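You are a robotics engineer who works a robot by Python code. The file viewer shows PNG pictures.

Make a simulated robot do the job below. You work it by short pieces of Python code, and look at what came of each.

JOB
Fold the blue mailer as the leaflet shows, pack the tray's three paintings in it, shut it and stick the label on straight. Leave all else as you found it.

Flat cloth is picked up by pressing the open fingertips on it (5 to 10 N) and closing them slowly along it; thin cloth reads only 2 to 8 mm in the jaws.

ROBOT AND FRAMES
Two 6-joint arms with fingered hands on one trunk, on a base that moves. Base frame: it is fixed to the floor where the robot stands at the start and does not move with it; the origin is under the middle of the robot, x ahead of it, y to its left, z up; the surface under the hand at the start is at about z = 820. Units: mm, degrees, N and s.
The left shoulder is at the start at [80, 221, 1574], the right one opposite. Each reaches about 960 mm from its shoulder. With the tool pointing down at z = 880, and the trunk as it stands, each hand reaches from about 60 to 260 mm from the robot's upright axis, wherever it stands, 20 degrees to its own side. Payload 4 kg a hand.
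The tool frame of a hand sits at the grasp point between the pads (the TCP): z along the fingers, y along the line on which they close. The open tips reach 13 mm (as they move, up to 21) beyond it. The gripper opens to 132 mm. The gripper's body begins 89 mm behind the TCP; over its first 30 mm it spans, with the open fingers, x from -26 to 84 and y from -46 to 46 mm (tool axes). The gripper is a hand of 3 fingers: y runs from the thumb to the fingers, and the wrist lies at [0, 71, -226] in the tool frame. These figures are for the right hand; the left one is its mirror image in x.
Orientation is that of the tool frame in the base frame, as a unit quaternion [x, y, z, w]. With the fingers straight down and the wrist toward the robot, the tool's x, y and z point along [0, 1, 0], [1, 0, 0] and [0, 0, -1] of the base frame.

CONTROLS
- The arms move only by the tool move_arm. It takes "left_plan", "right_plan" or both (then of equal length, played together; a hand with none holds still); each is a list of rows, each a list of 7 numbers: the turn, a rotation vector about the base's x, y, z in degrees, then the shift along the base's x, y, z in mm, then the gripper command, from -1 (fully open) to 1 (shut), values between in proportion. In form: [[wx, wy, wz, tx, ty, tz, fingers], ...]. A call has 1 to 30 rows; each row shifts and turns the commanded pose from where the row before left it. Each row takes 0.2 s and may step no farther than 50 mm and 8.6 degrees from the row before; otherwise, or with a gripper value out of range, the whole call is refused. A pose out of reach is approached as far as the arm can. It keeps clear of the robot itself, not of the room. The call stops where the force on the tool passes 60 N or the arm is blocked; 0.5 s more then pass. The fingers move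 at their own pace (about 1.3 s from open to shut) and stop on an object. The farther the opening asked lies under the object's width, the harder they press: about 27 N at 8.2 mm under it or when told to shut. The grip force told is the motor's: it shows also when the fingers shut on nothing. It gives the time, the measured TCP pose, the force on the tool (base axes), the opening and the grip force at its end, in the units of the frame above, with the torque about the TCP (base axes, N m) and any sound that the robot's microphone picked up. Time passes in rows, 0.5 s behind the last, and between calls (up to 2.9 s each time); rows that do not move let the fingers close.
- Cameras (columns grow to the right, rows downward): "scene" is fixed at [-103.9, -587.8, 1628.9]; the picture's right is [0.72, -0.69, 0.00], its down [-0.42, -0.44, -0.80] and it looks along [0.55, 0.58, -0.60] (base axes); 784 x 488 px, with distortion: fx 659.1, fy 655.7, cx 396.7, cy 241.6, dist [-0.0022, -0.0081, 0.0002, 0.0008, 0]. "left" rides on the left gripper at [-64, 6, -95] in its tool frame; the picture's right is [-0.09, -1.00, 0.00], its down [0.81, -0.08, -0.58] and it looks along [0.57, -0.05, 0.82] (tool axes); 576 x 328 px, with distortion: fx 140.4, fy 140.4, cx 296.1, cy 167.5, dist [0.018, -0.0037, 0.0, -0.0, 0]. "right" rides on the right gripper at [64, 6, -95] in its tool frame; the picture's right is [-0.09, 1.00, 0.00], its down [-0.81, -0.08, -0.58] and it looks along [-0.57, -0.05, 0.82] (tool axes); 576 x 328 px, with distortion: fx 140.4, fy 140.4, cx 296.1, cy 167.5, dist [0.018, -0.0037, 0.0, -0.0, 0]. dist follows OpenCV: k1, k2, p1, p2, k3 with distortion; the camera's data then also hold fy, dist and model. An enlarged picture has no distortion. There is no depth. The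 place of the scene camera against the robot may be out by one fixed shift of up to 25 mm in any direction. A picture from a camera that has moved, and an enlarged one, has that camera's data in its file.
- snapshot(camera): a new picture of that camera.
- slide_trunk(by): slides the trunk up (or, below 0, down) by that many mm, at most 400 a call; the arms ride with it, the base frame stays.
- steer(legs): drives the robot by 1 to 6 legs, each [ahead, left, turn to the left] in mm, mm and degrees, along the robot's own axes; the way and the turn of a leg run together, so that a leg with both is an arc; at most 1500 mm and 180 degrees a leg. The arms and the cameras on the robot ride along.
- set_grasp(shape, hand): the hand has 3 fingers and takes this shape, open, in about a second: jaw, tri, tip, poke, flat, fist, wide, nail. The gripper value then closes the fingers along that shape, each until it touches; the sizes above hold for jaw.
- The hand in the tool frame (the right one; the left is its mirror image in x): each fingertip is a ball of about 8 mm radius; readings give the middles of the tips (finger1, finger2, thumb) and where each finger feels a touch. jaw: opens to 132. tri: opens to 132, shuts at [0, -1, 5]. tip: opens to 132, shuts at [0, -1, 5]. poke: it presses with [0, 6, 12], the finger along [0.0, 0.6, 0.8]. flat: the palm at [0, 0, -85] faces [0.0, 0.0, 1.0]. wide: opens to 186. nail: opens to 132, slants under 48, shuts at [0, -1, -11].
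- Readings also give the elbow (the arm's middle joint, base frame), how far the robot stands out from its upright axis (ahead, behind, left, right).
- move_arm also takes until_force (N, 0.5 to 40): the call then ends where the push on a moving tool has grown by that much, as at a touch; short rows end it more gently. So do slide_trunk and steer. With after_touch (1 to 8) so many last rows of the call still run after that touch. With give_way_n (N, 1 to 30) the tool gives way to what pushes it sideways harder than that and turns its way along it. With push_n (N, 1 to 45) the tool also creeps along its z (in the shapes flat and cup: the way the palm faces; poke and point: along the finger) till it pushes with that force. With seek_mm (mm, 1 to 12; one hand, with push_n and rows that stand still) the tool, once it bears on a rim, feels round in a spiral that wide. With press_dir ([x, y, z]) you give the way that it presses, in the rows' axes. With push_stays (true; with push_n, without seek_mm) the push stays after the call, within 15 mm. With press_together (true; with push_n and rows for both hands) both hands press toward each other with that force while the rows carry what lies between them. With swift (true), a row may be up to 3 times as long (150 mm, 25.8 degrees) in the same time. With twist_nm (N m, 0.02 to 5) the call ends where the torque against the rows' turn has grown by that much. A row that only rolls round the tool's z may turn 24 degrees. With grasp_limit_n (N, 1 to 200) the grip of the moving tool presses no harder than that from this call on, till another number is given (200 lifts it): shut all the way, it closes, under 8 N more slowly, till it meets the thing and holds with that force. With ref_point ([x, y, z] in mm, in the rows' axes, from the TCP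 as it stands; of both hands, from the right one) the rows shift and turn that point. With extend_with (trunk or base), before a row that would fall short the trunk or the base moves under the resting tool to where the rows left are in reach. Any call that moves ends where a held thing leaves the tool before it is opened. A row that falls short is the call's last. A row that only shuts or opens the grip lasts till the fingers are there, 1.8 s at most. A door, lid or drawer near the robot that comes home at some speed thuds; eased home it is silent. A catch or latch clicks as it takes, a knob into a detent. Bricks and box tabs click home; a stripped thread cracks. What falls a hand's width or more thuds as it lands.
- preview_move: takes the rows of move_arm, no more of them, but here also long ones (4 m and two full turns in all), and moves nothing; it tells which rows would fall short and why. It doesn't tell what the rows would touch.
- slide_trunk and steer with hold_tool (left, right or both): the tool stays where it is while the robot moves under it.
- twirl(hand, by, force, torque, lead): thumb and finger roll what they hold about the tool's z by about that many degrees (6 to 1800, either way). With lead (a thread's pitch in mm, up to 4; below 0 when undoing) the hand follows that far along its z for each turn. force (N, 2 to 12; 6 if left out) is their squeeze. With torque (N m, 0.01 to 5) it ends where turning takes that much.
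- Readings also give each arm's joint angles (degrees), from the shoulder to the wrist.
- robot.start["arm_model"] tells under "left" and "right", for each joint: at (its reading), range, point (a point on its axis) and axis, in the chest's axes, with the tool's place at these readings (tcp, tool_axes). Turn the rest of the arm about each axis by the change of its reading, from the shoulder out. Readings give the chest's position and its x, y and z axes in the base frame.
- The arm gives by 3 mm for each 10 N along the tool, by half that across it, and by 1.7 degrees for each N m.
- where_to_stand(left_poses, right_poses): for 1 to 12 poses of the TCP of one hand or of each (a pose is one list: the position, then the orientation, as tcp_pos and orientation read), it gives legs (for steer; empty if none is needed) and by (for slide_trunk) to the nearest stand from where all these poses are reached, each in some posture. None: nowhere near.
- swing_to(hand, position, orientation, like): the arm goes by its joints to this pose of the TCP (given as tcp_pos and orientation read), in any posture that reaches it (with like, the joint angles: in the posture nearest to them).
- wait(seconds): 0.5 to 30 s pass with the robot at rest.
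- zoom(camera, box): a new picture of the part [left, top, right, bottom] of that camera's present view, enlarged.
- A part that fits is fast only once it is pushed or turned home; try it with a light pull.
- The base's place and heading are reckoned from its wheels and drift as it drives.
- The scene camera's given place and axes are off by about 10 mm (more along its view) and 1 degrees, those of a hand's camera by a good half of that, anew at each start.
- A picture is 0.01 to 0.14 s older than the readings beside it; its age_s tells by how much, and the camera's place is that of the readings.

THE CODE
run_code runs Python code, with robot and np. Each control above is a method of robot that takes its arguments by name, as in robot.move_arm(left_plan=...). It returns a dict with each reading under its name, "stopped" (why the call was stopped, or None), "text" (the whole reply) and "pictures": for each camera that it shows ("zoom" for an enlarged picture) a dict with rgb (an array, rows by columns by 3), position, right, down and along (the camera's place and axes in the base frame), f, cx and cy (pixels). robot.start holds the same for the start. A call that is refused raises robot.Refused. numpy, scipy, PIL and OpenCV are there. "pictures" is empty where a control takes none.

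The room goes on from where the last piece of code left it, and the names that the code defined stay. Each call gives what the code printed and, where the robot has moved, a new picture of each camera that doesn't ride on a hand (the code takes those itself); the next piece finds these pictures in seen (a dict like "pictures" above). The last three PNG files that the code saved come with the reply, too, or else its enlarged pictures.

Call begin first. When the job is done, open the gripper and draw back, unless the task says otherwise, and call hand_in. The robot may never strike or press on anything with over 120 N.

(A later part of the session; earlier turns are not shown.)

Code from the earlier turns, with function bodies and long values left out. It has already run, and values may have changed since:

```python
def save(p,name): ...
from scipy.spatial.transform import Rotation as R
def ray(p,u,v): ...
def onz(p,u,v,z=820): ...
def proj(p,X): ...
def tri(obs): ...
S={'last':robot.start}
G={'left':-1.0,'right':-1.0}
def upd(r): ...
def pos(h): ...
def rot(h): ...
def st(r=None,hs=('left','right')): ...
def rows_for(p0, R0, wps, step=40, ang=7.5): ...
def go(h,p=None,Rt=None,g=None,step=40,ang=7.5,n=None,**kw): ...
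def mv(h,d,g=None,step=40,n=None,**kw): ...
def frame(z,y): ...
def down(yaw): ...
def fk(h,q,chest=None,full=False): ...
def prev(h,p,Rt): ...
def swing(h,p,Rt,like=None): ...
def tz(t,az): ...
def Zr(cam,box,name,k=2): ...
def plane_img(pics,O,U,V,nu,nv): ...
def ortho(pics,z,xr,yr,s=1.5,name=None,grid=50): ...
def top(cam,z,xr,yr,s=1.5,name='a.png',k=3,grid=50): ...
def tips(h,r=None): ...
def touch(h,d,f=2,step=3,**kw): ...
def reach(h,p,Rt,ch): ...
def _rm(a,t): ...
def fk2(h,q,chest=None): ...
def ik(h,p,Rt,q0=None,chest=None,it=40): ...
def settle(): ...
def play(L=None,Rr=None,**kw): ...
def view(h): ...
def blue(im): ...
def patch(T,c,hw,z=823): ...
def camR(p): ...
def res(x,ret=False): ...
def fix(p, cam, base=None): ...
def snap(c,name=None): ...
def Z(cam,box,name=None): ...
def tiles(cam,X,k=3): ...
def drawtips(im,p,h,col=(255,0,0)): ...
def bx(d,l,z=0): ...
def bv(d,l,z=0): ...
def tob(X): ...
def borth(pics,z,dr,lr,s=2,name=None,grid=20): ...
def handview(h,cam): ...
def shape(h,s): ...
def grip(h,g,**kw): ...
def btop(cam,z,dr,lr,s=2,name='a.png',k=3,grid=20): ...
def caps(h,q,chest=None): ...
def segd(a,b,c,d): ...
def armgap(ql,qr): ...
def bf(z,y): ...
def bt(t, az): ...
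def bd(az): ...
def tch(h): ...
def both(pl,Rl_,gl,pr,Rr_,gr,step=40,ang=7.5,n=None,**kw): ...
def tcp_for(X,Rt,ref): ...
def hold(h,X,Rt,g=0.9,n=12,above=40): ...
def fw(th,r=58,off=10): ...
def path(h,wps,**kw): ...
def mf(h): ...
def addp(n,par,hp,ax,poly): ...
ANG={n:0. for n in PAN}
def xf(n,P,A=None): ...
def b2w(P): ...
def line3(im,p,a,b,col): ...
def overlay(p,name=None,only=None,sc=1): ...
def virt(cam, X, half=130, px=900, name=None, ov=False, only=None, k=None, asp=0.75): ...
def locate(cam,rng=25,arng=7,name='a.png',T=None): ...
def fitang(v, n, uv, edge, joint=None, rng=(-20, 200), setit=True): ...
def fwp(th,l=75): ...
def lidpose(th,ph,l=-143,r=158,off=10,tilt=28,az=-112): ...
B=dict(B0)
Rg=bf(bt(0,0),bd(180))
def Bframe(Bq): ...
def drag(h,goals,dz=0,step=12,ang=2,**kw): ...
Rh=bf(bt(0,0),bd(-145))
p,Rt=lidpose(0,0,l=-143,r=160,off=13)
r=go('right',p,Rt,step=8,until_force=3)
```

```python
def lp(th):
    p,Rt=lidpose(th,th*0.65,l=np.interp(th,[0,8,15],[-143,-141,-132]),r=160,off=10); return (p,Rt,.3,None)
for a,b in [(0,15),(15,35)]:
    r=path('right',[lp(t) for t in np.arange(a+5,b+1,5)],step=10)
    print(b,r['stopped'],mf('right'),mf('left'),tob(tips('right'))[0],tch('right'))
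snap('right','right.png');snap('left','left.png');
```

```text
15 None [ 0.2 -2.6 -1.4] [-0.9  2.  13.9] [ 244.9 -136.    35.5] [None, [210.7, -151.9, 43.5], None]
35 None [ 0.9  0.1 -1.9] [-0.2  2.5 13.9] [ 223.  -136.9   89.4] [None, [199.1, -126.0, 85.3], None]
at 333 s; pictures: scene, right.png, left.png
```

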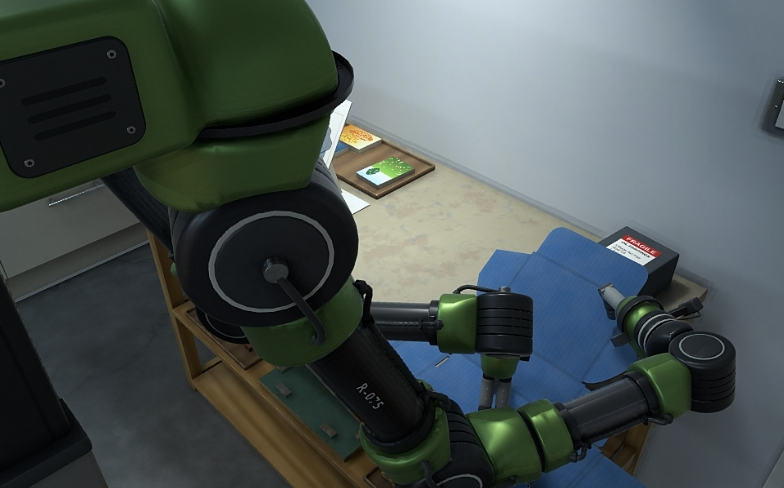

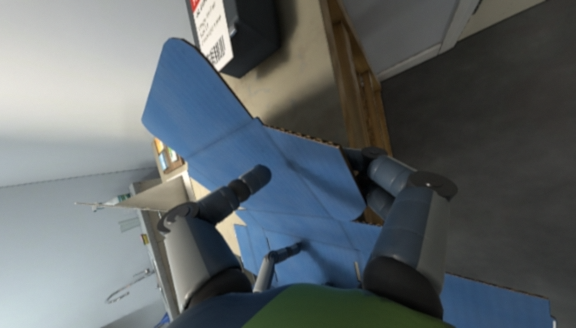

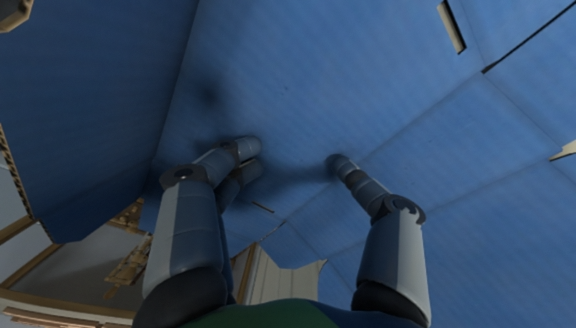

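```python
for a,b in [(35,55),(55,75)]:
    r=path('right',[lp(t) for t in np.arange(a+5,b+1,5)],step=10)
    print(b,r['stopped'],mf('right'),mf('left'),tob(tips('right'))[0],tch('right'))
ANG.update(K=55,Lid=18,DR=20)
overlay(snap('right'),'right.png',sc=2);overlay(snap('left'),'left.png',sc=2);
```

```text
55 None [ 0.7 -2.  -2.2] [-0.5  2.6 13.8] [ 188.3 -136.4  135.6] [None, [165.7, -125.0, 126.1], None]
75 None [ 1.7 -1.   0.4] [-1.   0.6 13.2] [ 133.  -138.4  160. ] [None, [101.0, -151.7, 139.6], None]
at 338 s; pictures: scene, right.png, left.png
```

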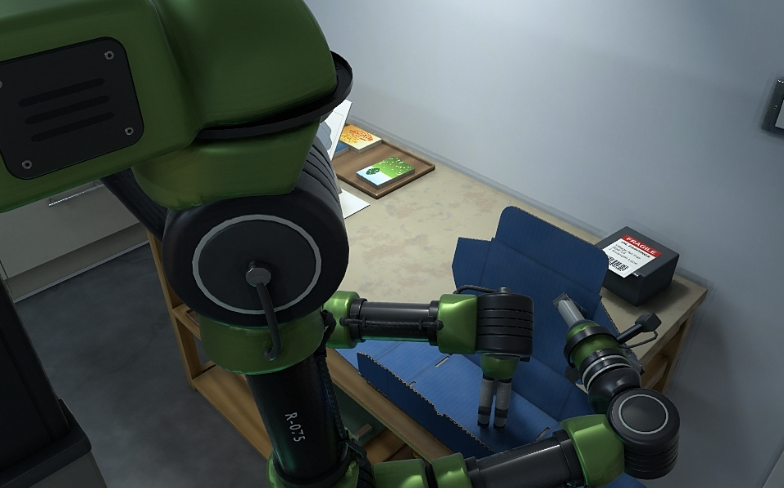

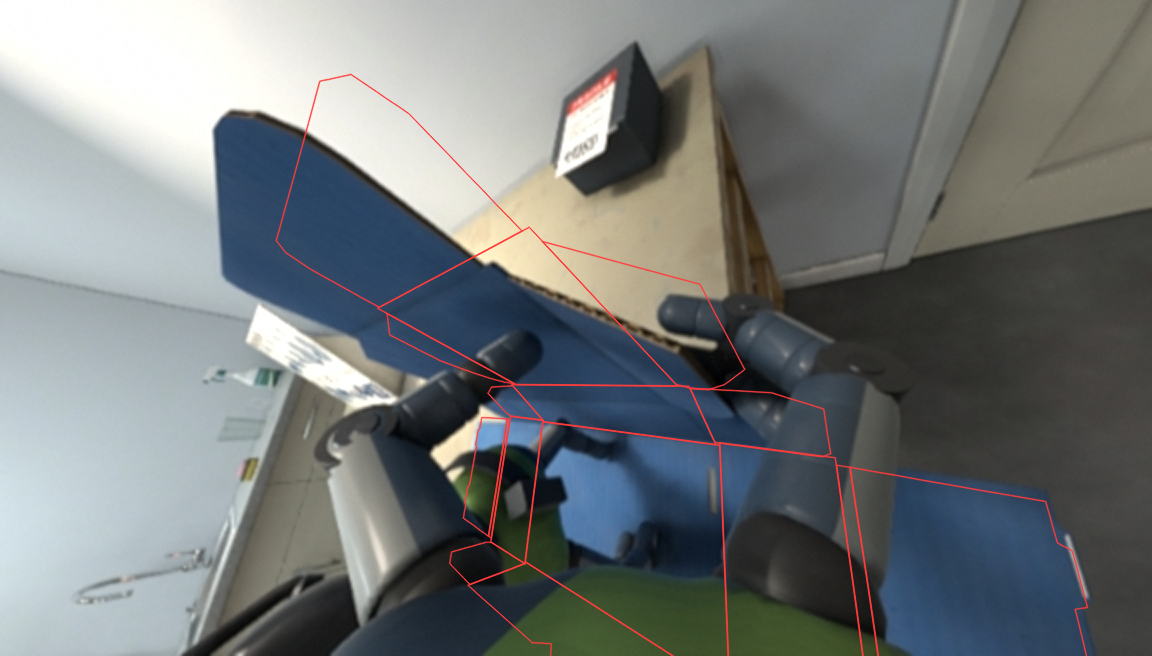

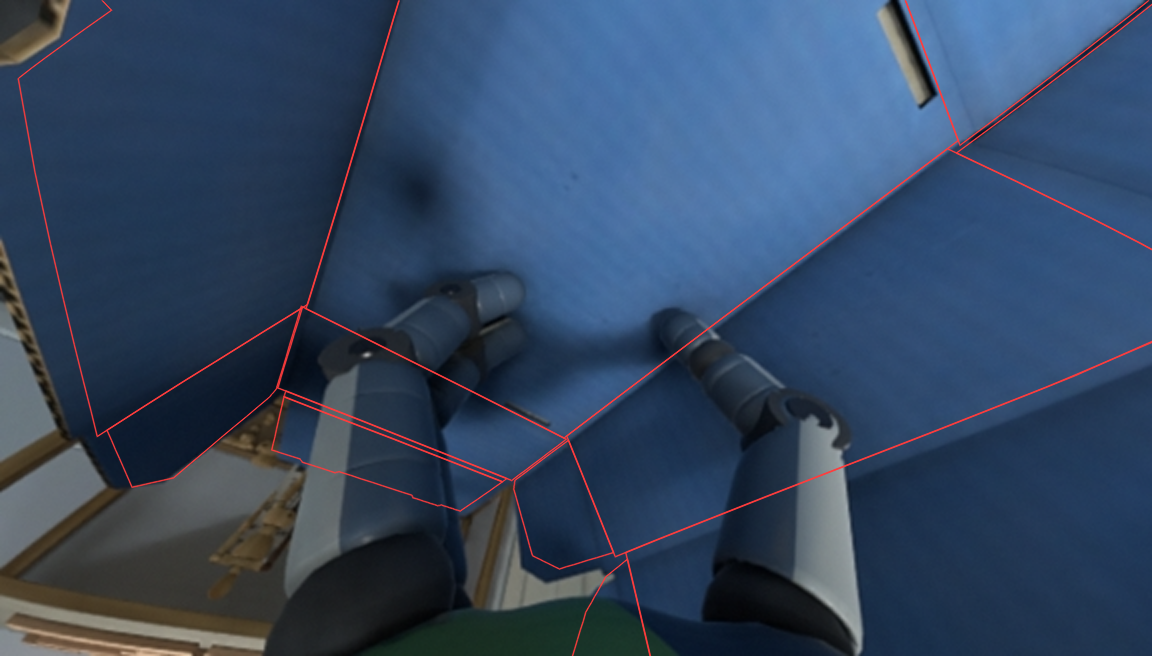

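```python
r=path('right',[lp(t) for t in (80,85)],step=10); print(mf('right'),mf('left'),tch('right'))
for a,b in [(85,60),(60,45),(45,35)]:
    r=path('right',[lp(t) for t in np.arange(a-5,b-1,-5)],step=10)
    print(b,r['stopped'],mf('right'),mf('left'),tob(tips('right'))[0],tch('right'))
    if tch('right') is None: break
ANG.update(K=35,Lid=0,DR=0,F=85)
overlay(snap('right'),'right.png',sc=2);
```

```text
[ 1.9 -1.6 -1.1] [-2.7 -0.1 14.1] [None, [91.2, -125.5, 151.7], None]
60 None [ 0.5 -0.2  0.2] [-3.2 -0.2 12.4] [ 174.2 -136.2  143.6] [None, [135.4, -152.4, 131.2], None]
45 None [-0.1 -0.4 -0.4] [-2.5  1.5 14.5] [ 205.7 -138.6  113.6] None
at 346 s; pictures: scene, right.png
```

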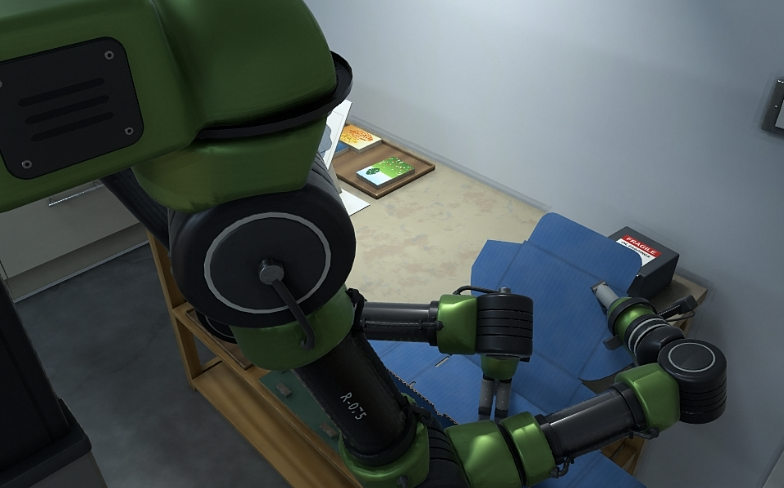

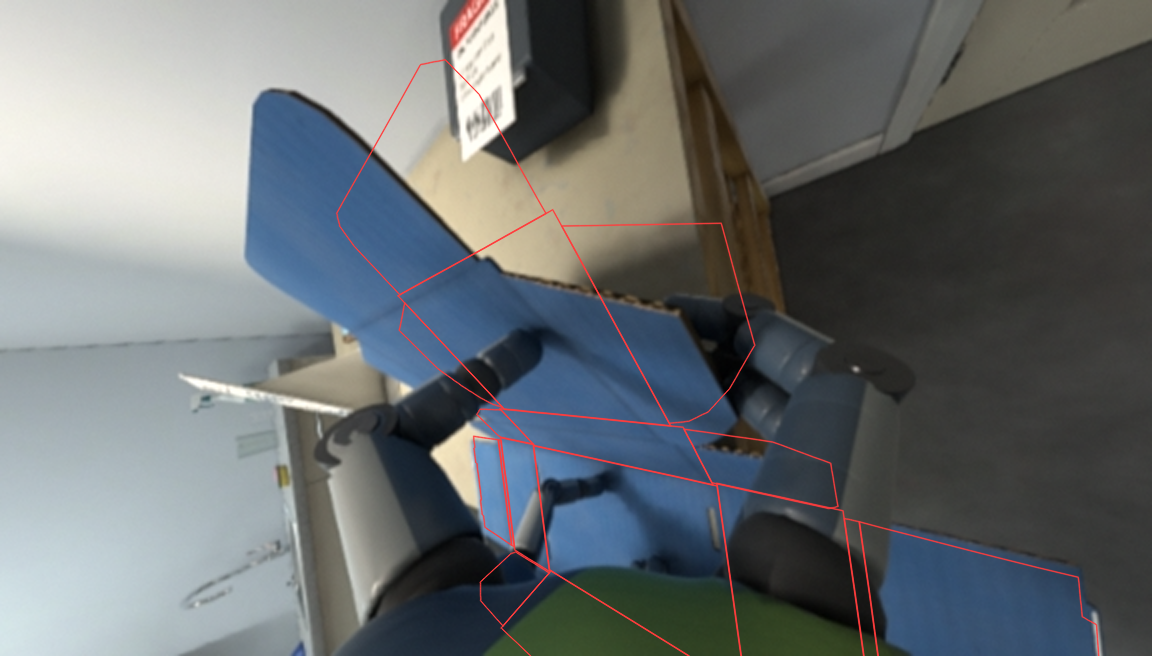

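```python
go('right',pos('right')-rot('right').apply([0,-10,5]),g=-0.6,n=4); grip('right',-0.6)
go('right',pos('right')-rot('right').apply([0,-10,70]),step=20)
ANG.update(K=42,Lid=12,DR=20)
v=virt('right',bx(150,-60,90),220,name='a.png',ov=True)
v1=virt('scene',bx(150,0,90),260,name='b.png',ov=True)
```

```text
at 351 s; pictures: scene, a.png, b.png
```

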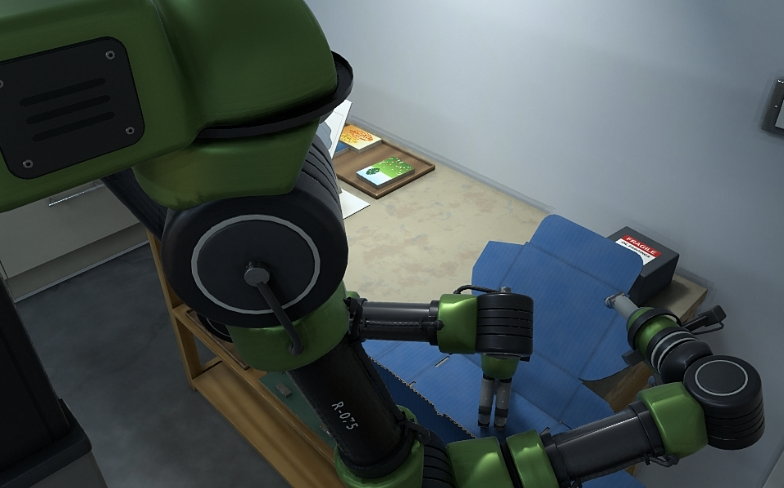

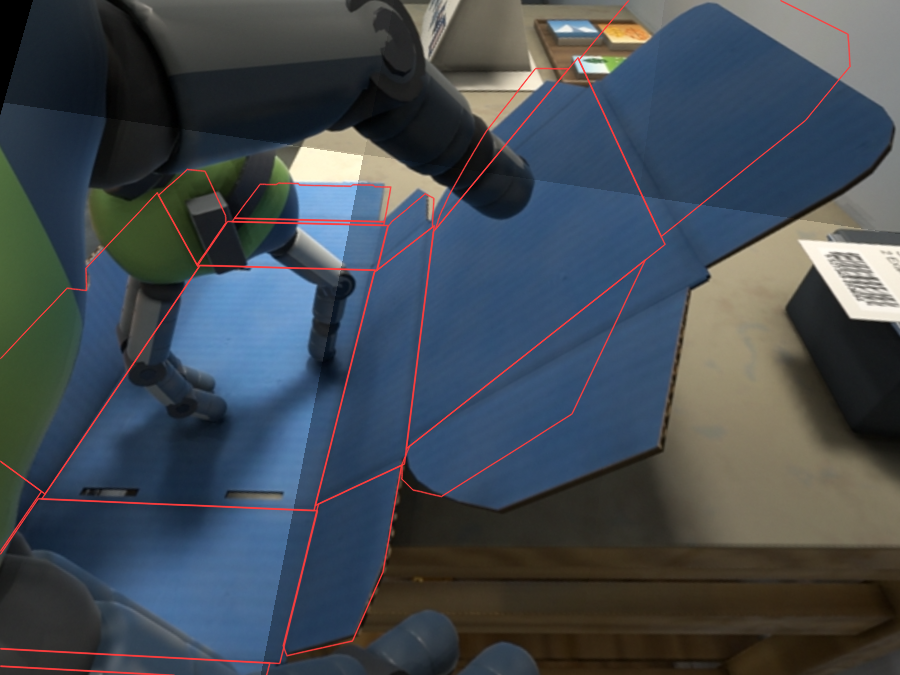

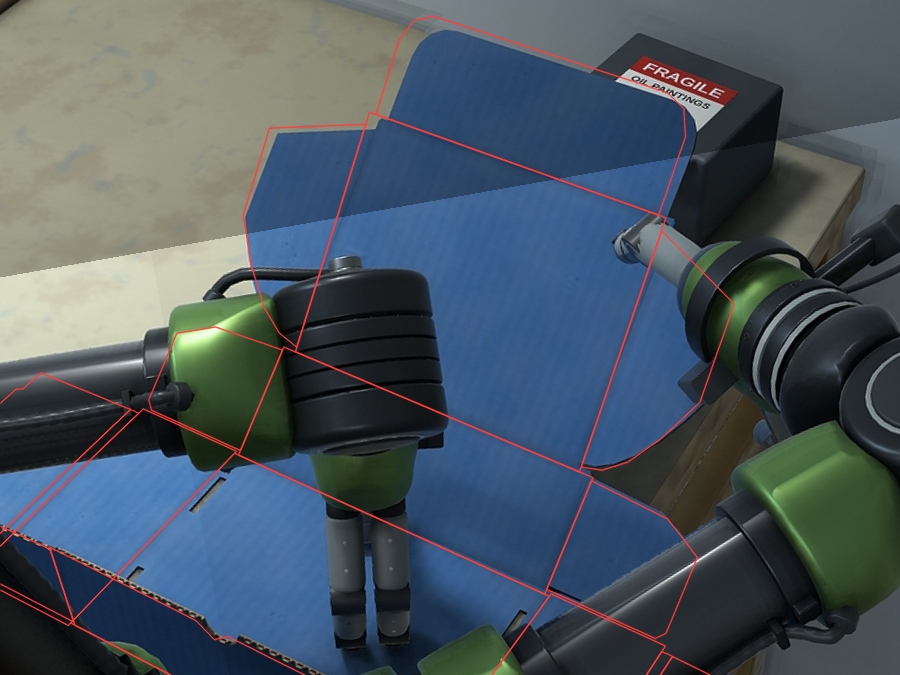

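```python
ANG.update(K=42,Lid=1,DR=0,F=86)
go('right',pos('right')+[-60,-30,40])
go('left',pos('left')+[0,0,100],step=25)
Rg=bf(bt(0,0),bd(180))
print(ik('left',bx(-78,70,110),Rg))
go('left',bx(-80,70,115),Rg,g=0.4); go('left',bx(-80,70,60),Rg,step=15)
r=grip('left',1); st(None,['left']); print(tch('left'))
r=drag('left',[(470,-110,0),(495,-10,0)],dz=1); st(r,['left'])
grip('left',0.4); go('left',pos('left')+[0,0,60],step=20)
T=locate('left',name=None)
qh,e=ik('left',bx(0,225,16),bf(bt(0,0),bd(-155))); print(qh,e)
q=S['last']['right_joint angles']
for th,ph in [(40,26),(60,40),(85,55),(110,70),(125,80),(140,92)]:
    q,e=ik('right',*lidpose(th,ph,l=-132,r=160),q); print(th,q,round(e,1),fk2('right',q)[2][[3,5]].tolist())
```

```text
(array([ -56.7,    3.7,    0. ,  118.4,  -32.4,  -96. , -134.8]), 0.0001170250544441393)
left [349.1 -91.9 878.1] y [-1.0, 0.01, 0.01] z [-0.01, -0.0, -1.0] F [0.2, 0.3, 0.3] w 0.0 g 15.3 J [-57.5, 0.2, 0.0, 113.4, -32.5, -89.2, -129.4]
t 362.2 stopped None []
[[-83.3, 83.1, 53.1], [-81.1, 60.2, 53.7], [-80.3, 70.3, 54.1]]
left [412.3  61.6 879.2] y [-1.0, -0.0, 0.0] z [-0.0, 0.0, -1.0] F [-0.8, -0.1, 0.2] w 0.7 g 15.1 J [-31.5, -9.3, 0.0, 123.2, -20.0, -79.1, -150.9]
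t 365.6 stopped None ["left joints allow a turn about the tool's z of: [10.0, -60.0]"]
B {'c': array([483.3, -18.4]), 'a': np.float64(-5.3999999999999995)} shift [-11.7  -8.4  -5.4] scores [0.9900000095367432, 0.9900000095367432, 0.9800000190734863, 0.9800000190734863]
[  -5.7   -2.3    0.   108.3  -16.9  -69.8 -154.1] 0.02697582066637364
40 [  7.3  13.9   0.   86.3  73.2 -66.   82.1] 0.0 [[203.56493638382204, -239.79789938099978, 1023.6139444339772], [544.0195967118739, -283.27019089297454, 1047.8779588768607]]
60 [  7.6   3.5   0.  100.5  78.5 -63.7  71.1] 0.0 [[137.93818455775514, -231.74335720486113, 1006.3883204753264], [475.8237244941813, -276.81610939919454, 1053.184905576003]]
85 [  8.2  -9.6   0.  111.6  88.  -62.1  51.9] 0.0 [[52.20931775875059, -220.07238704510644, 1002.1499634536907], [391.1021033665568, -268.7959570478244, 1036.2975818242292]]
110 [  9.1 -21.8   0.  113.  101.9 -65.2  23.4] 0.0 [[-25.09572268778794, -207.32185871115172, 1015.7530322732689], [313.38246915181253, -261.4372860492907, 985.8748745992403]]
125 [  9.8 -26.1   0.  107.8 110.  -71.4   3.4] 0.0 [[-51.9581256647448, -201.39797462998695, 1024.7351869788797], [276.1390995684348, -257.9144255442835, 937.8622267522187]]
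140 [ 10.4 -26.3   0.   96.8 116.  -81.4 -18.2] 0.0 [[-52.81174107661177, -199.73601118923503, 1025.1589495178969], [251.7906047347576, -255.61518933895184, 875.212890362415]]
at 370 s; pictures: scene, 653_zoom.png, 654_zoom.png
```

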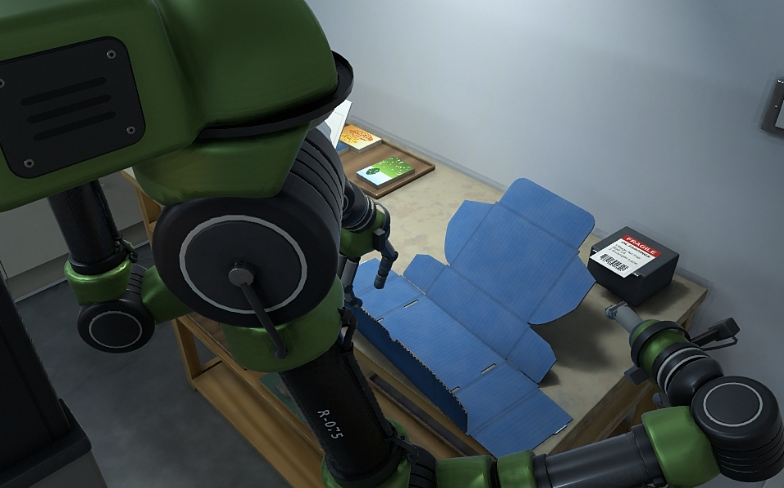

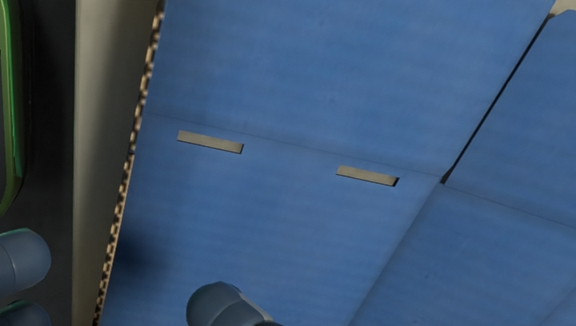

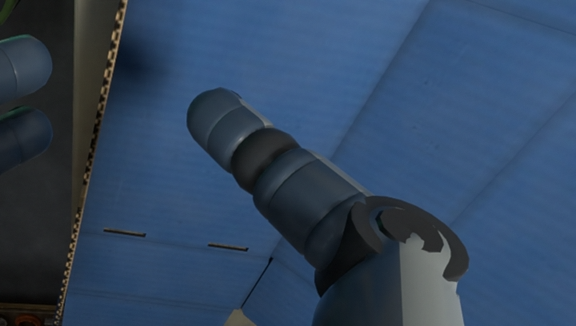

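```python
Rh=bf(bt(0,0),bd(-165))
print(ik('left',bx(0,228,16),Rh))
go('left',bx(-20,180,130),bf(bt(0,0),bd(-165)),g=-0.6); go('left',bx(0,226,70),Rh)
hold('left',bx(0,226,0),Rh,g=-0.6,n=15)
def lp(th,l=-132,off=10):
    p,Rt=lidpose(th,np.interp(th,[40,85,140],[30,58,86]),l=l,r=160,off=off); return (p,Rt,.3,None)
p,Rt,_,_=lp(42,l=-185,off=16)
go('right',p-Rt.apply([0,0,60]),Rt,g=.3); go('right',p,Rt,step=15)
p,Rt,_,_=lp(42,l=-135,off=14)
r=go('right',p,Rt,step=8,until_force=3); st(r); print(tob(tips('right')),tch('right'))
print(robot.preview_move(right_plan=rows_for(pos('right'),rot('right'),[lp(t) for t in range(50,146,5)],40,7))['text'])
snap('right','right.png');
```

```text
(array([  -3.4,   -2.9,    0. ,  109. ,   -8.9,  -67.2, -166.5]), 0.04025990875460513)
hold [ -0.7 224.9  16.3] [-0.6, 2.1, 15.9] [[-67.3, 218.3, 3.9], [-61.5, 196.3, 3.6], [64.8, 242.5, 3.7]]
left [504.  204.3 835.5] y [-0.99, -0.16, 0.01] z [-0.01, -0.0, -1.0] F [1.1, 2.3, 15.1] w 106.0 g 0.1 J [-4.2, -3.3, 0.0, 109.9, -9.3, -68.0, -165.9]
right [ 686.3 -143.5  929.9] y [-0.12, -0.81, -0.57] z [0.64, 0.38, -0.67] F [0.1, -0.7, -0.8] w 45.9 g 0.1 J [8.1, 11.8, 0.0, 88.3, 76.0, -65.5, 76.1]
t 386.3 stopped None ["right joints allow a turn about the tool's z of: [60.0, -270.0]"]
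[[ 215.8 -140.   105.4]
 [ 196.1 -131.1   93.8]
 [ 208.2  -84.4  135.9]] [None, [177.0, -158.6, 100.8], None]
every row is in reach
right fingertips at the last pose, as now bent (base frame): [[424.0, -149.0, 932.0], [423.0, -140.0, 910.0], [399.0, -90.0, 944.0]]
at 387 s; pictures: scene, right.png
```

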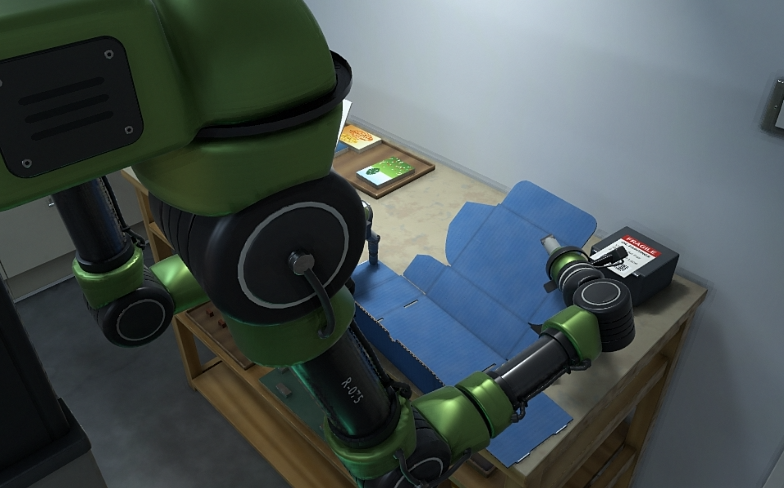

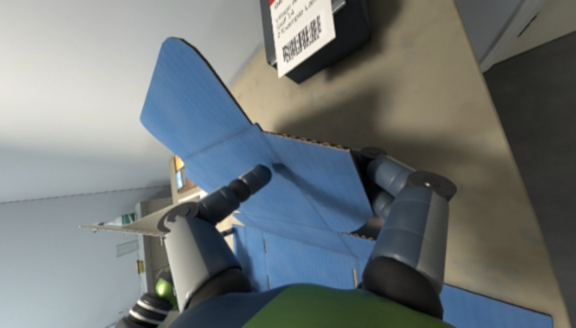

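```python
for a,b in [(45,85),(85,110)]:
    r=path('right',[lp(t) for t in np.arange(a+5,b+1,5)],step=10)
    print(b,r['stopped'],mf('right'),mf('left'),tob(tips('right'))[0],tch('right'))
ANG.update(K=98,Lid=20,DR=20)
v=virt('left',bx(30,80,50),200,name='a.png',ov=True)
snap('right','right.png');
```

```text
85 None [ 0.5 -0.7  0.1] [ 1.8  0.5 16.2] [ 107.6 -135.4  168.8] [None, [78.6, -150.6, 145.7], None]
110 None [ 1.3 -2.   0.6] [ 1.1  1.1 14. ] [  34.6 -136.8  166.4] [None, [22.8, -125.7, 144.2], None]
at 395 s; pictures: scene, a.png, right.png
```

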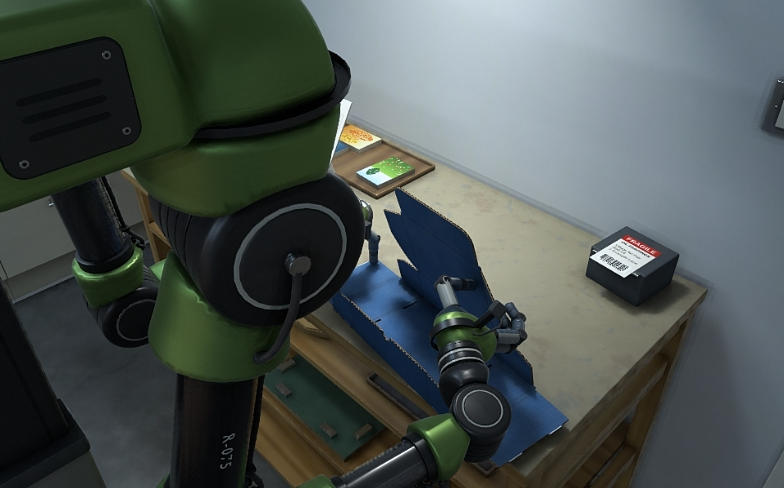

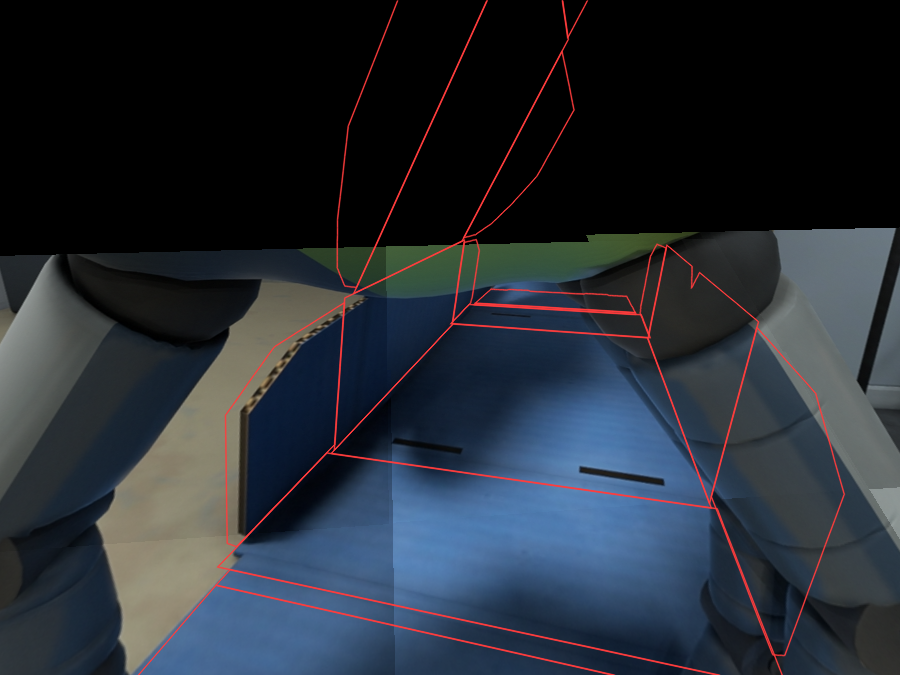

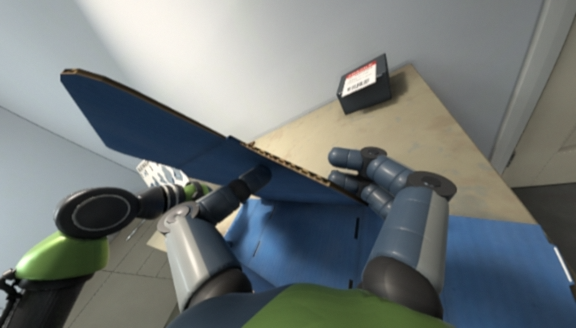

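```python
r=path('right',[lp(t) for t in np.arange(115,136,5)],step=10)
print(r['stopped'],mf('right'),mf('left'),tob(tips('right')),tch('right'))
ANG.update(K=125,Lid=16,DR=20)
v=virt('left',bx(30,130,30),120,name='a.png',ov=True)
snap('right','right.png');
```

```text
None [ 1.  -2.3  0.4] [ 0.4  1.8 14.1] [[ -28.3 -136.1  133.9]
 [ -31.1 -127.3  111.6]
 [ -57.7  -80.1  146.8]] [None, [-33.5, -124.3, 109.1], [-48.7, -77.0, 152.7]]
at 398 s; pictures: scene, a.png, right.png
```

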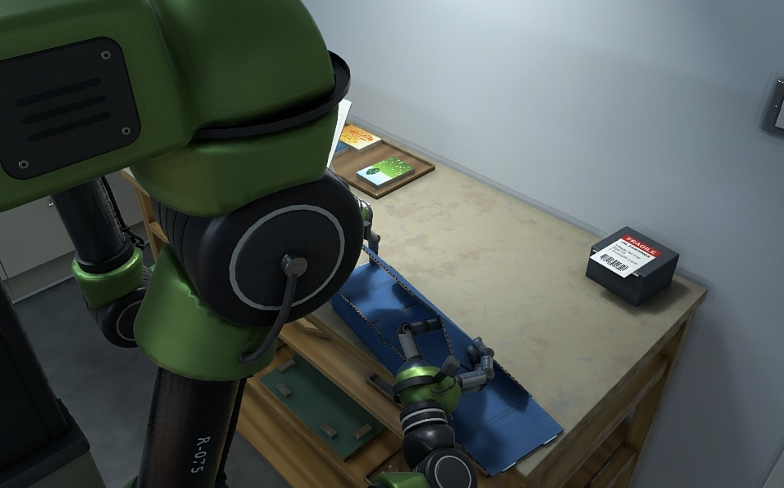

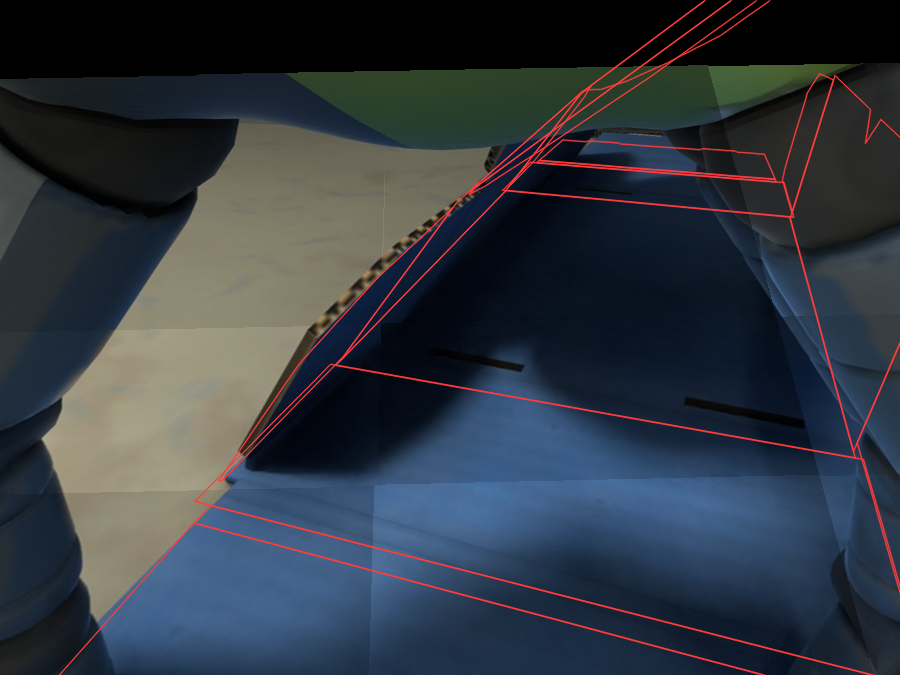

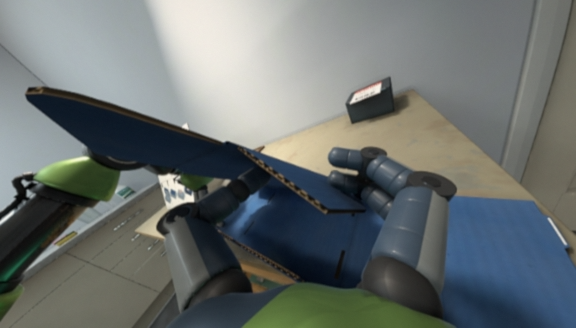

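```python
for a,b in [(135,110),(110,95),(95,85)]:
    r=path('right',[lp(t) for t in np.arange(a-5,b-1,-5)],step=10)
    print(b,r['stopped'],mf('right'),tob(tips('right'))[0],tch('right'))
go('right',pos('right')-rot('right').apply([0,-10,5]),g=-0.6,n=4); grip('right',-0.6)
go('right',pos('right')-rot('right').apply([0,-10,70]),step=20)
T=locate('right',name=None,rng=12,arng=4)
ANG.update(K=92,Lid=1,DR=10)
v=virt('right',bx(40,-80,90),200,name='a.png',ov=True)
v1=virt('scene',bx(50,0,110),260,name='b.png',ov=True)
```

```text
110 None [ 0.4 -0.4 -0. ] [  37.  -136.5  164.8] [None, [11.1, -153.4, 135.8], None]
95 None [-0.2 -0.1 -1. ] [  76.  -135.8  172.2] [None, [40.7, -158.1, 146.7], None]
85 None [-0.2 -0.8  0.2] [ 106.  -136.9  168. ] [None, [65.6, -162.2, 148.2], None]
B {'c': array([468.9, -21.8]), 'a': np.float64(-8.099999999999998)} shift [-14.   -4.7  -2.7] scores [0.9200000166893005, 0.9399999976158142, 0.9399999976158142, 0.9599999785423279]
at 410 s; pictures: scene, a.png, b.png
```

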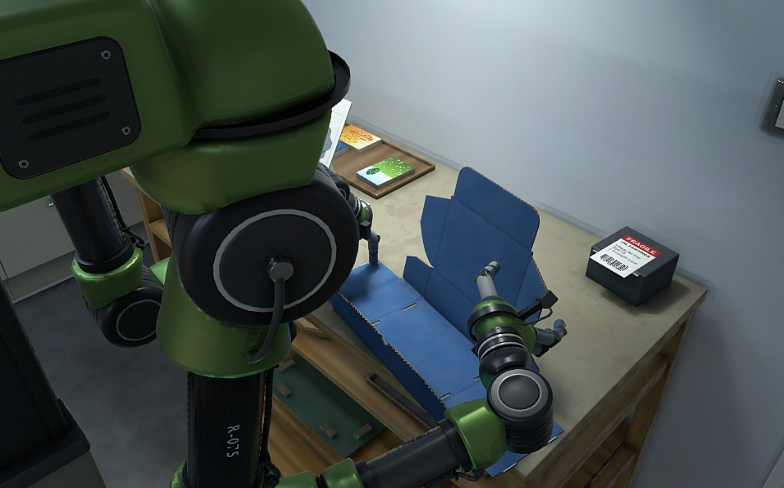

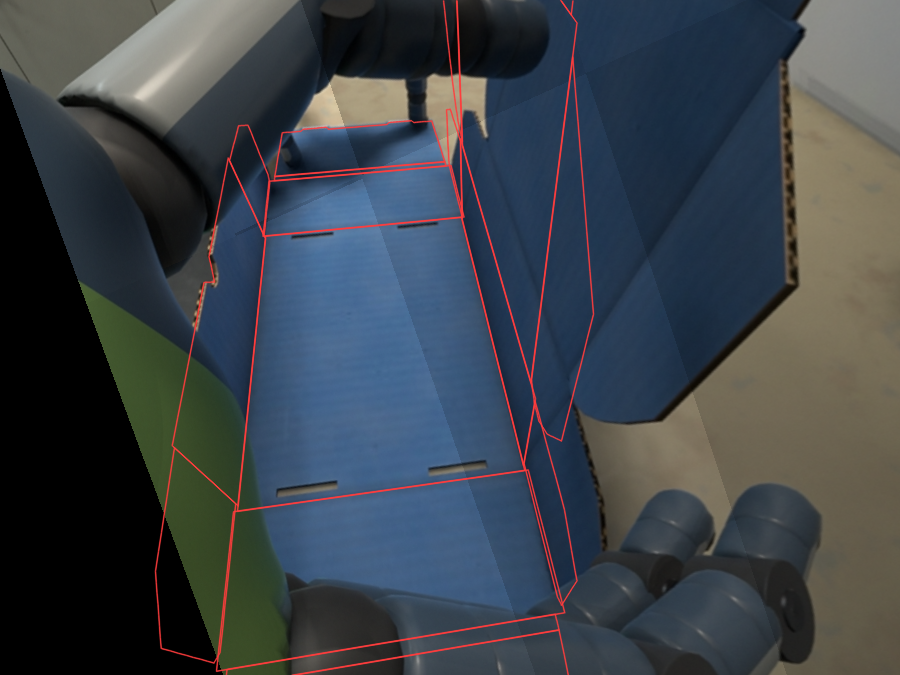

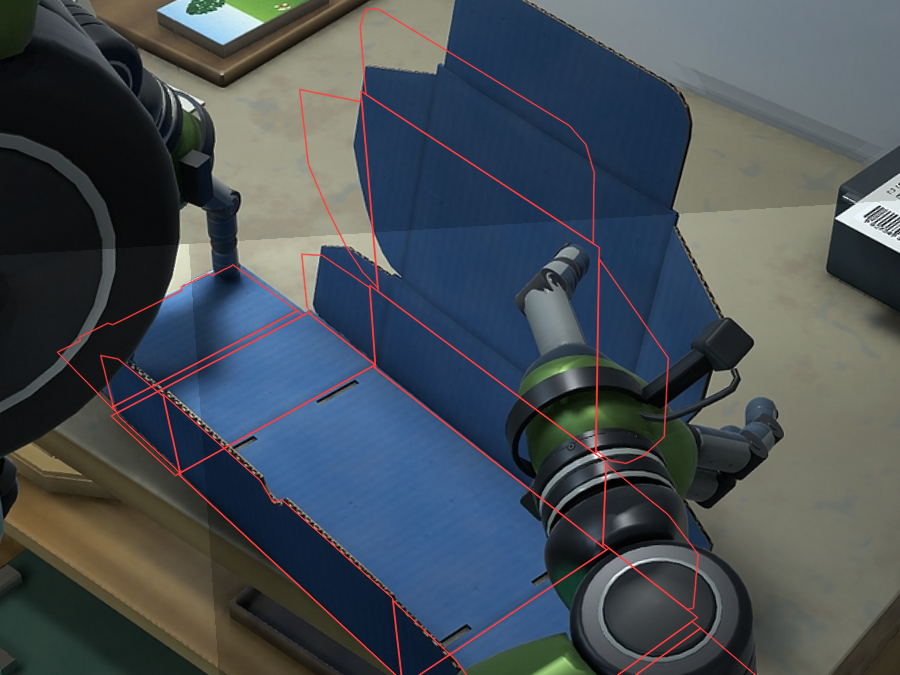

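```python
ANG['K']=75
fitang(v1,'KL',(322,247),[(130,178.5)],'K'); fitang(v,'KR',(590,455),[(146,-106),(143,-155)],'K')
fitang(v,'Lid',(800,35),[(299.5,-97.5)]); fitang(v,'DR',(792,285),[(270,-159.5)]); fitang(v,'F',(199,315),[(-148,-106),(-148,106)])
overlay(v1,'b.png'); print(ANG)
```

```text
K [(0.6, 73.5)]
K [(0.2, 77.0)]
Lid [(1.1, 1.0)]
DR [(0.2, 16.5)]
F [(0.5, 86.5)]
{'base': 0.0, 'F': np.float64(86.5), 'K': np.float64(77.0), 'Lid': np.float64(1.0), 'T': 0.0, 'FL': 0.0, 'KL': 0.0, 'DL': 0.0, 'SL': 0.0, 'PL': 0.0, 'IL': 0.0, 'FR': 0.0, 'KR': 0.0, 'DR': np.float64(16.5), 'SR': 0.0, 'PR': 0.0, 'IR': 0.0}
at 410 s; pictures: b.png
```

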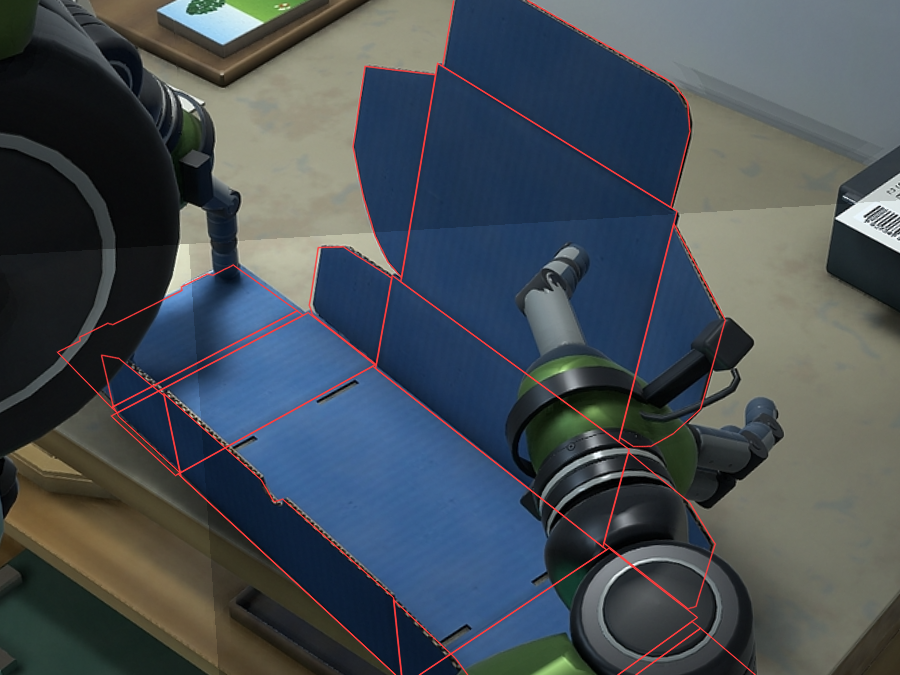

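```python
ANG.update(K=76)
def lp(th,l=-130,off=10):
    p,Rt=lidpose(th,np.interp(th,[70,110,145],[55,78,92]),l=l,r=168,off=off,tilt=38,az=-100); return (p,Rt,.3,None)
q=S['last']['right_joint angles']
for th in (78,110,130,145):
    q,e=ik('right',*lp(th)[:2],q); print(th,q,round(e,1),fk2('right',q)[2][5])
r=play(L=[[0]*6+[G['left']]]*5,push_n=32,push_stays=True,press_dir=[0,0,-1]); print(r['left_force'],tch('left'))
p,Rt,_,_=lp(78,l=-190,off=8)
go('right',p-Rt.apply([0,0,35]),Rt,g=.3); go('right',p,Rt,step=15,until_force=3)
p,Rt,_,_=lp(78,l=-132,off=8)
r=go('right',p,Rt,step=8,until_force=3); st(r); print(tob(tips('right')),tch('right'))
print(robot.preview_move(right_plan=rows_for(pos('right'),rot('right'),[lp(t) for t in range(85,146,5)],40,7))['text'])
snap('right','right.png');
```

```text
78 [ 14.2  -5.5   0.  106.8  90.4 -80.4  43.1] 0.0 [ 410.7 -307.4 1032.5]
110 [ 16.7 -20.9   0.  112.3  96.8 -84.5  14.8] 0.0 [ 310.6 -293.1  985.1]
130 [ 18.9 -27.3   0.  108.5  99.  -89.4  -2.8] 0.0 [ 260.  -285.9  938.4]
145 [ 20.9 -29.    0.  101.4  99.4 -93.9 -17. ] 0.0 [ 231.4 -281.9  892.7]
[0.3, 2.6, 32.2] [[-63.2, 222.4, 1.9], [-56.2, 199.9, 3.1], [66.9, 251.3, 2.8]]
left [503.9 205.1 834.8] y [-0.99, -0.16, 0.0] z [-0.0, 0.0, -1.0] F [-0.4, 2.1, 31.1] w 103.0 g 0.9 J [-4.1, -3.1, 0.0, 109.3, -9.2, -67.5, -166.2]
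right [ 566.  -136.4  993.5] y [0.35, -0.84, -0.43] z [0.81, 0.49, -0.31] F [0.1, 0.1, 0.2] w 45.7 g 0.0 J [14.7, -6.4, 0.0, 108.0, 90.3, -80.7, 43.0]
t 418.9 stopped None ["right joints allow a turn about the tool's z of: [100.0, -240.0]"]
[[ 124.5 -132.1  174.6]
 [ 113.3 -128.7  153.5]
 [  88.5  -81.9  191.4]] None
right hand would fall short: row 8, 9, 10, 11, 12, 13 (row 8: the arm would meet the robot's body; short by 15.0 mm and 2.0 degrees; the last pose is in reach with the trunk moved by 100.0 mm; with extend_with the robot looks for a place from which the rows are in reach)
right fingertips at the last pose, as now bent (base frame): [[395.0, -144.0, 939.0], [397.0, -141.0, 915.0], [364.0, -89.0, 934.0]]
at 419 s; pictures: scene, right.png
```

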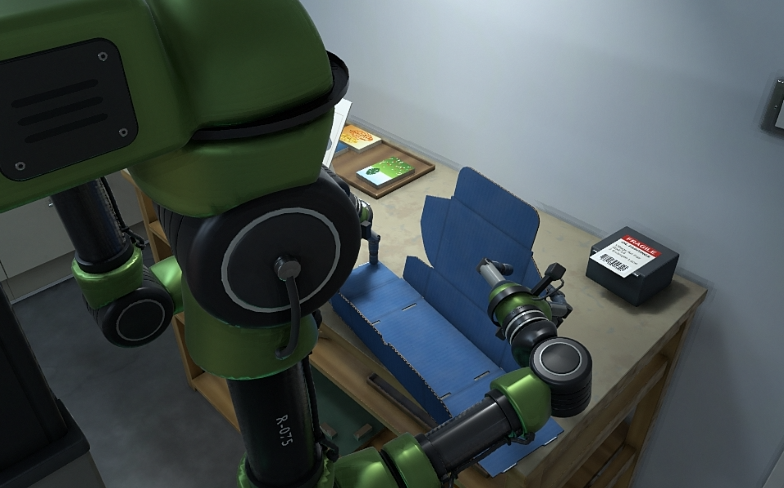

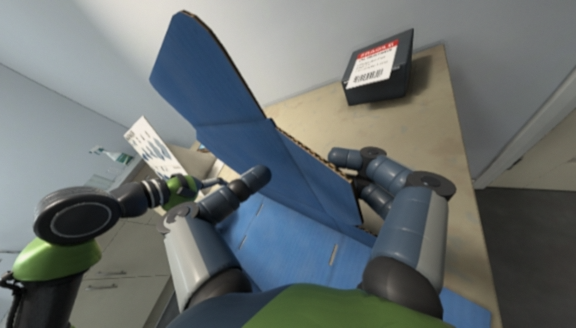

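```python
r=upd(robot.slide_trunk(by=75,hold_tool='both')); settle(); st(); print(S['last']['chest position'])
r=play(L=[[0]*6+[G['left']]]*4,push_n=32,push_stays=True,press_dir=[0,0,-1]); print(r['left_force'],tch('left'))
T=locate('right',name=None,rng=8,arng=3)
print(robot.preview_move(right_plan=rows_for(pos('right'),rot('right'),[lp(t) for t in range(85,146,5)],40,7))['text'])
```

```text
left [503.9 206.6 836.5] y [-0.99, -0.16, 0.0] z [-0.0, 0.0, -1.0] F [-0.5, 4.7, 32.1] w 102.9 g 0.5 J [-4.1, -3.7, 0.0, 97.8, -10.4, -55.4, -163.8]
right [ 565.3 -137.8  994.6] y [0.35, -0.84, -0.42] z [0.82, 0.49, -0.3] F [-0.5, 0.3, 0.1] w 45.7 g 0.2 J [14.7, -6.2, 0.0, 95.7, 92.3, -81.1, 30.7]
t 421.6 stopped None []
[-1.1, 0.0, 1451.9]
[-1.7, 4.1, 32.0] [[-64.1, 222.3, 4.7], [-57.7, 199.5, 4.7], [65.6, 251.1, 5.0]]
B {'c': array([468.2, -21.8]), 'a': np.float64(-8.699999999999998)} shift [-0.7 -0.1 -0.6] scores [0.9800000190734863, 0.9700000286102295, 0.9900000095367432, 0.0]
right hand would fall short: row 9, 10, 11, 12, 13 (row 9: the arm would meet the robot's body; short by 8.0 mm and 1.0 degrees; the last pose is in reach with the trunk moved by 50.0 mm; with extend_with the robot looks for a place from which the rows are in reach)
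right fingertips at the last pose, as now bent (base frame): [[394.0, -142.0, 937.0], [396.0, -139.0, 914.0], [363.0, -87.0, 933.0]]
at 423 s; pictures: scene, 746_zoom.png, 747_zoom.png
```

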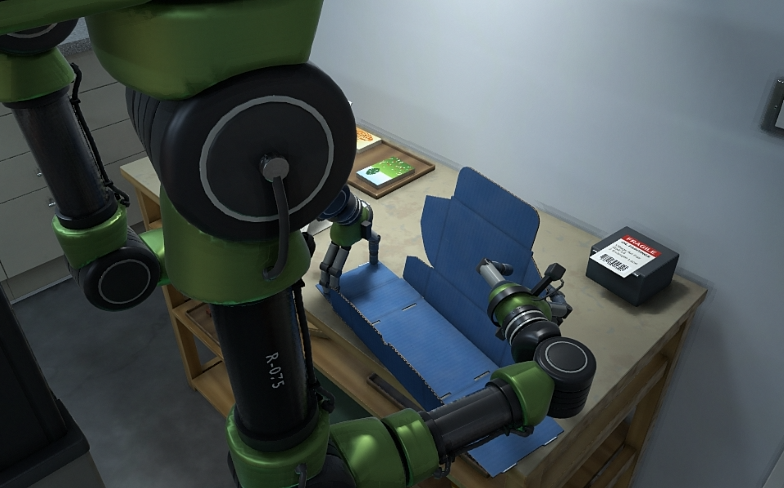

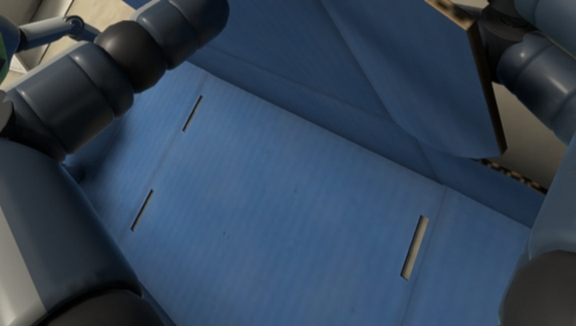

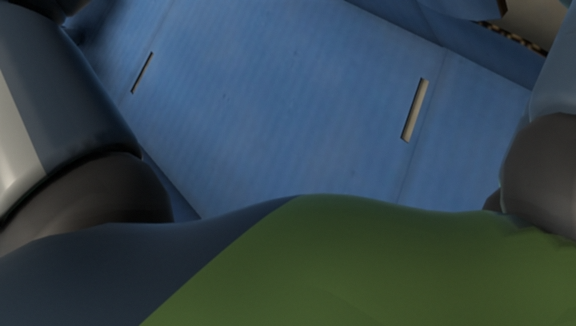

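```python
r=upd(robot.slide_trunk(by=60,hold_tool='both')); settle(); print(S['last']['chest position'])
r=play(L=[[0]*6+[G['left']]]*4,push_n=32,push_stays=True,press_dir=[0,0,-1]); print(r['left_force'],tch('left'))
t=robot.preview_move(right_plan=rows_for(pos('right'),rot('right'),[lp(t) for t in range(85,146,5)],40,7))['text']; print(t)
if 'every row' in t:
    r=path('right',[lp(t) for t in np.arange(85,141,5)],step=20)
    print(r['stopped'],mf('right'),mf('left'),tob(tips('right')),tch('right'))
    T=locate('left',name=None,rng=10,arng=3)
    ANG.update(K=128,Lid=16,DR=25)
    v=virt('left',bx(30,130,30),120,name='a.png',ov=True)
    v1=virt('scene',bx(0,0,70),260,name='b.png',ov=True)
```

```text
[-2.2, -1.4, 1513.4]
[-0.9, 3.3, 30.9] [[-66.7, 221.1, 4.9], [-60.7, 198.2, 5.0], [65.1, 251.6, 4.2]]
every row is in reach
right fingertips at the last pose, as now bent (base frame): [[394.0, -143.0, 937.0], [396.0, -140.0, 913.0], [363.0, -88.0, 932.0]]
None [ 1.6 -1.1  0.4] [-0.4  3.8 30.7] [[ -44.9 -131.3  128.8]
 [ -45.3 -126.9  104.9]
 [ -84.6  -81.2  125.2]] [None, [-48.9, -125.5, 100.0], None]
B {'c': array([467.2, -22.5]), 'a': np.float64(-8.699999999999996)} shift [-0.9 -0.9  0. ] scores [0.2199999988079071, 0.20000000298023224, 0.0, 0.0]
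at 429 s; pictures: scene, a.png, b.png
```

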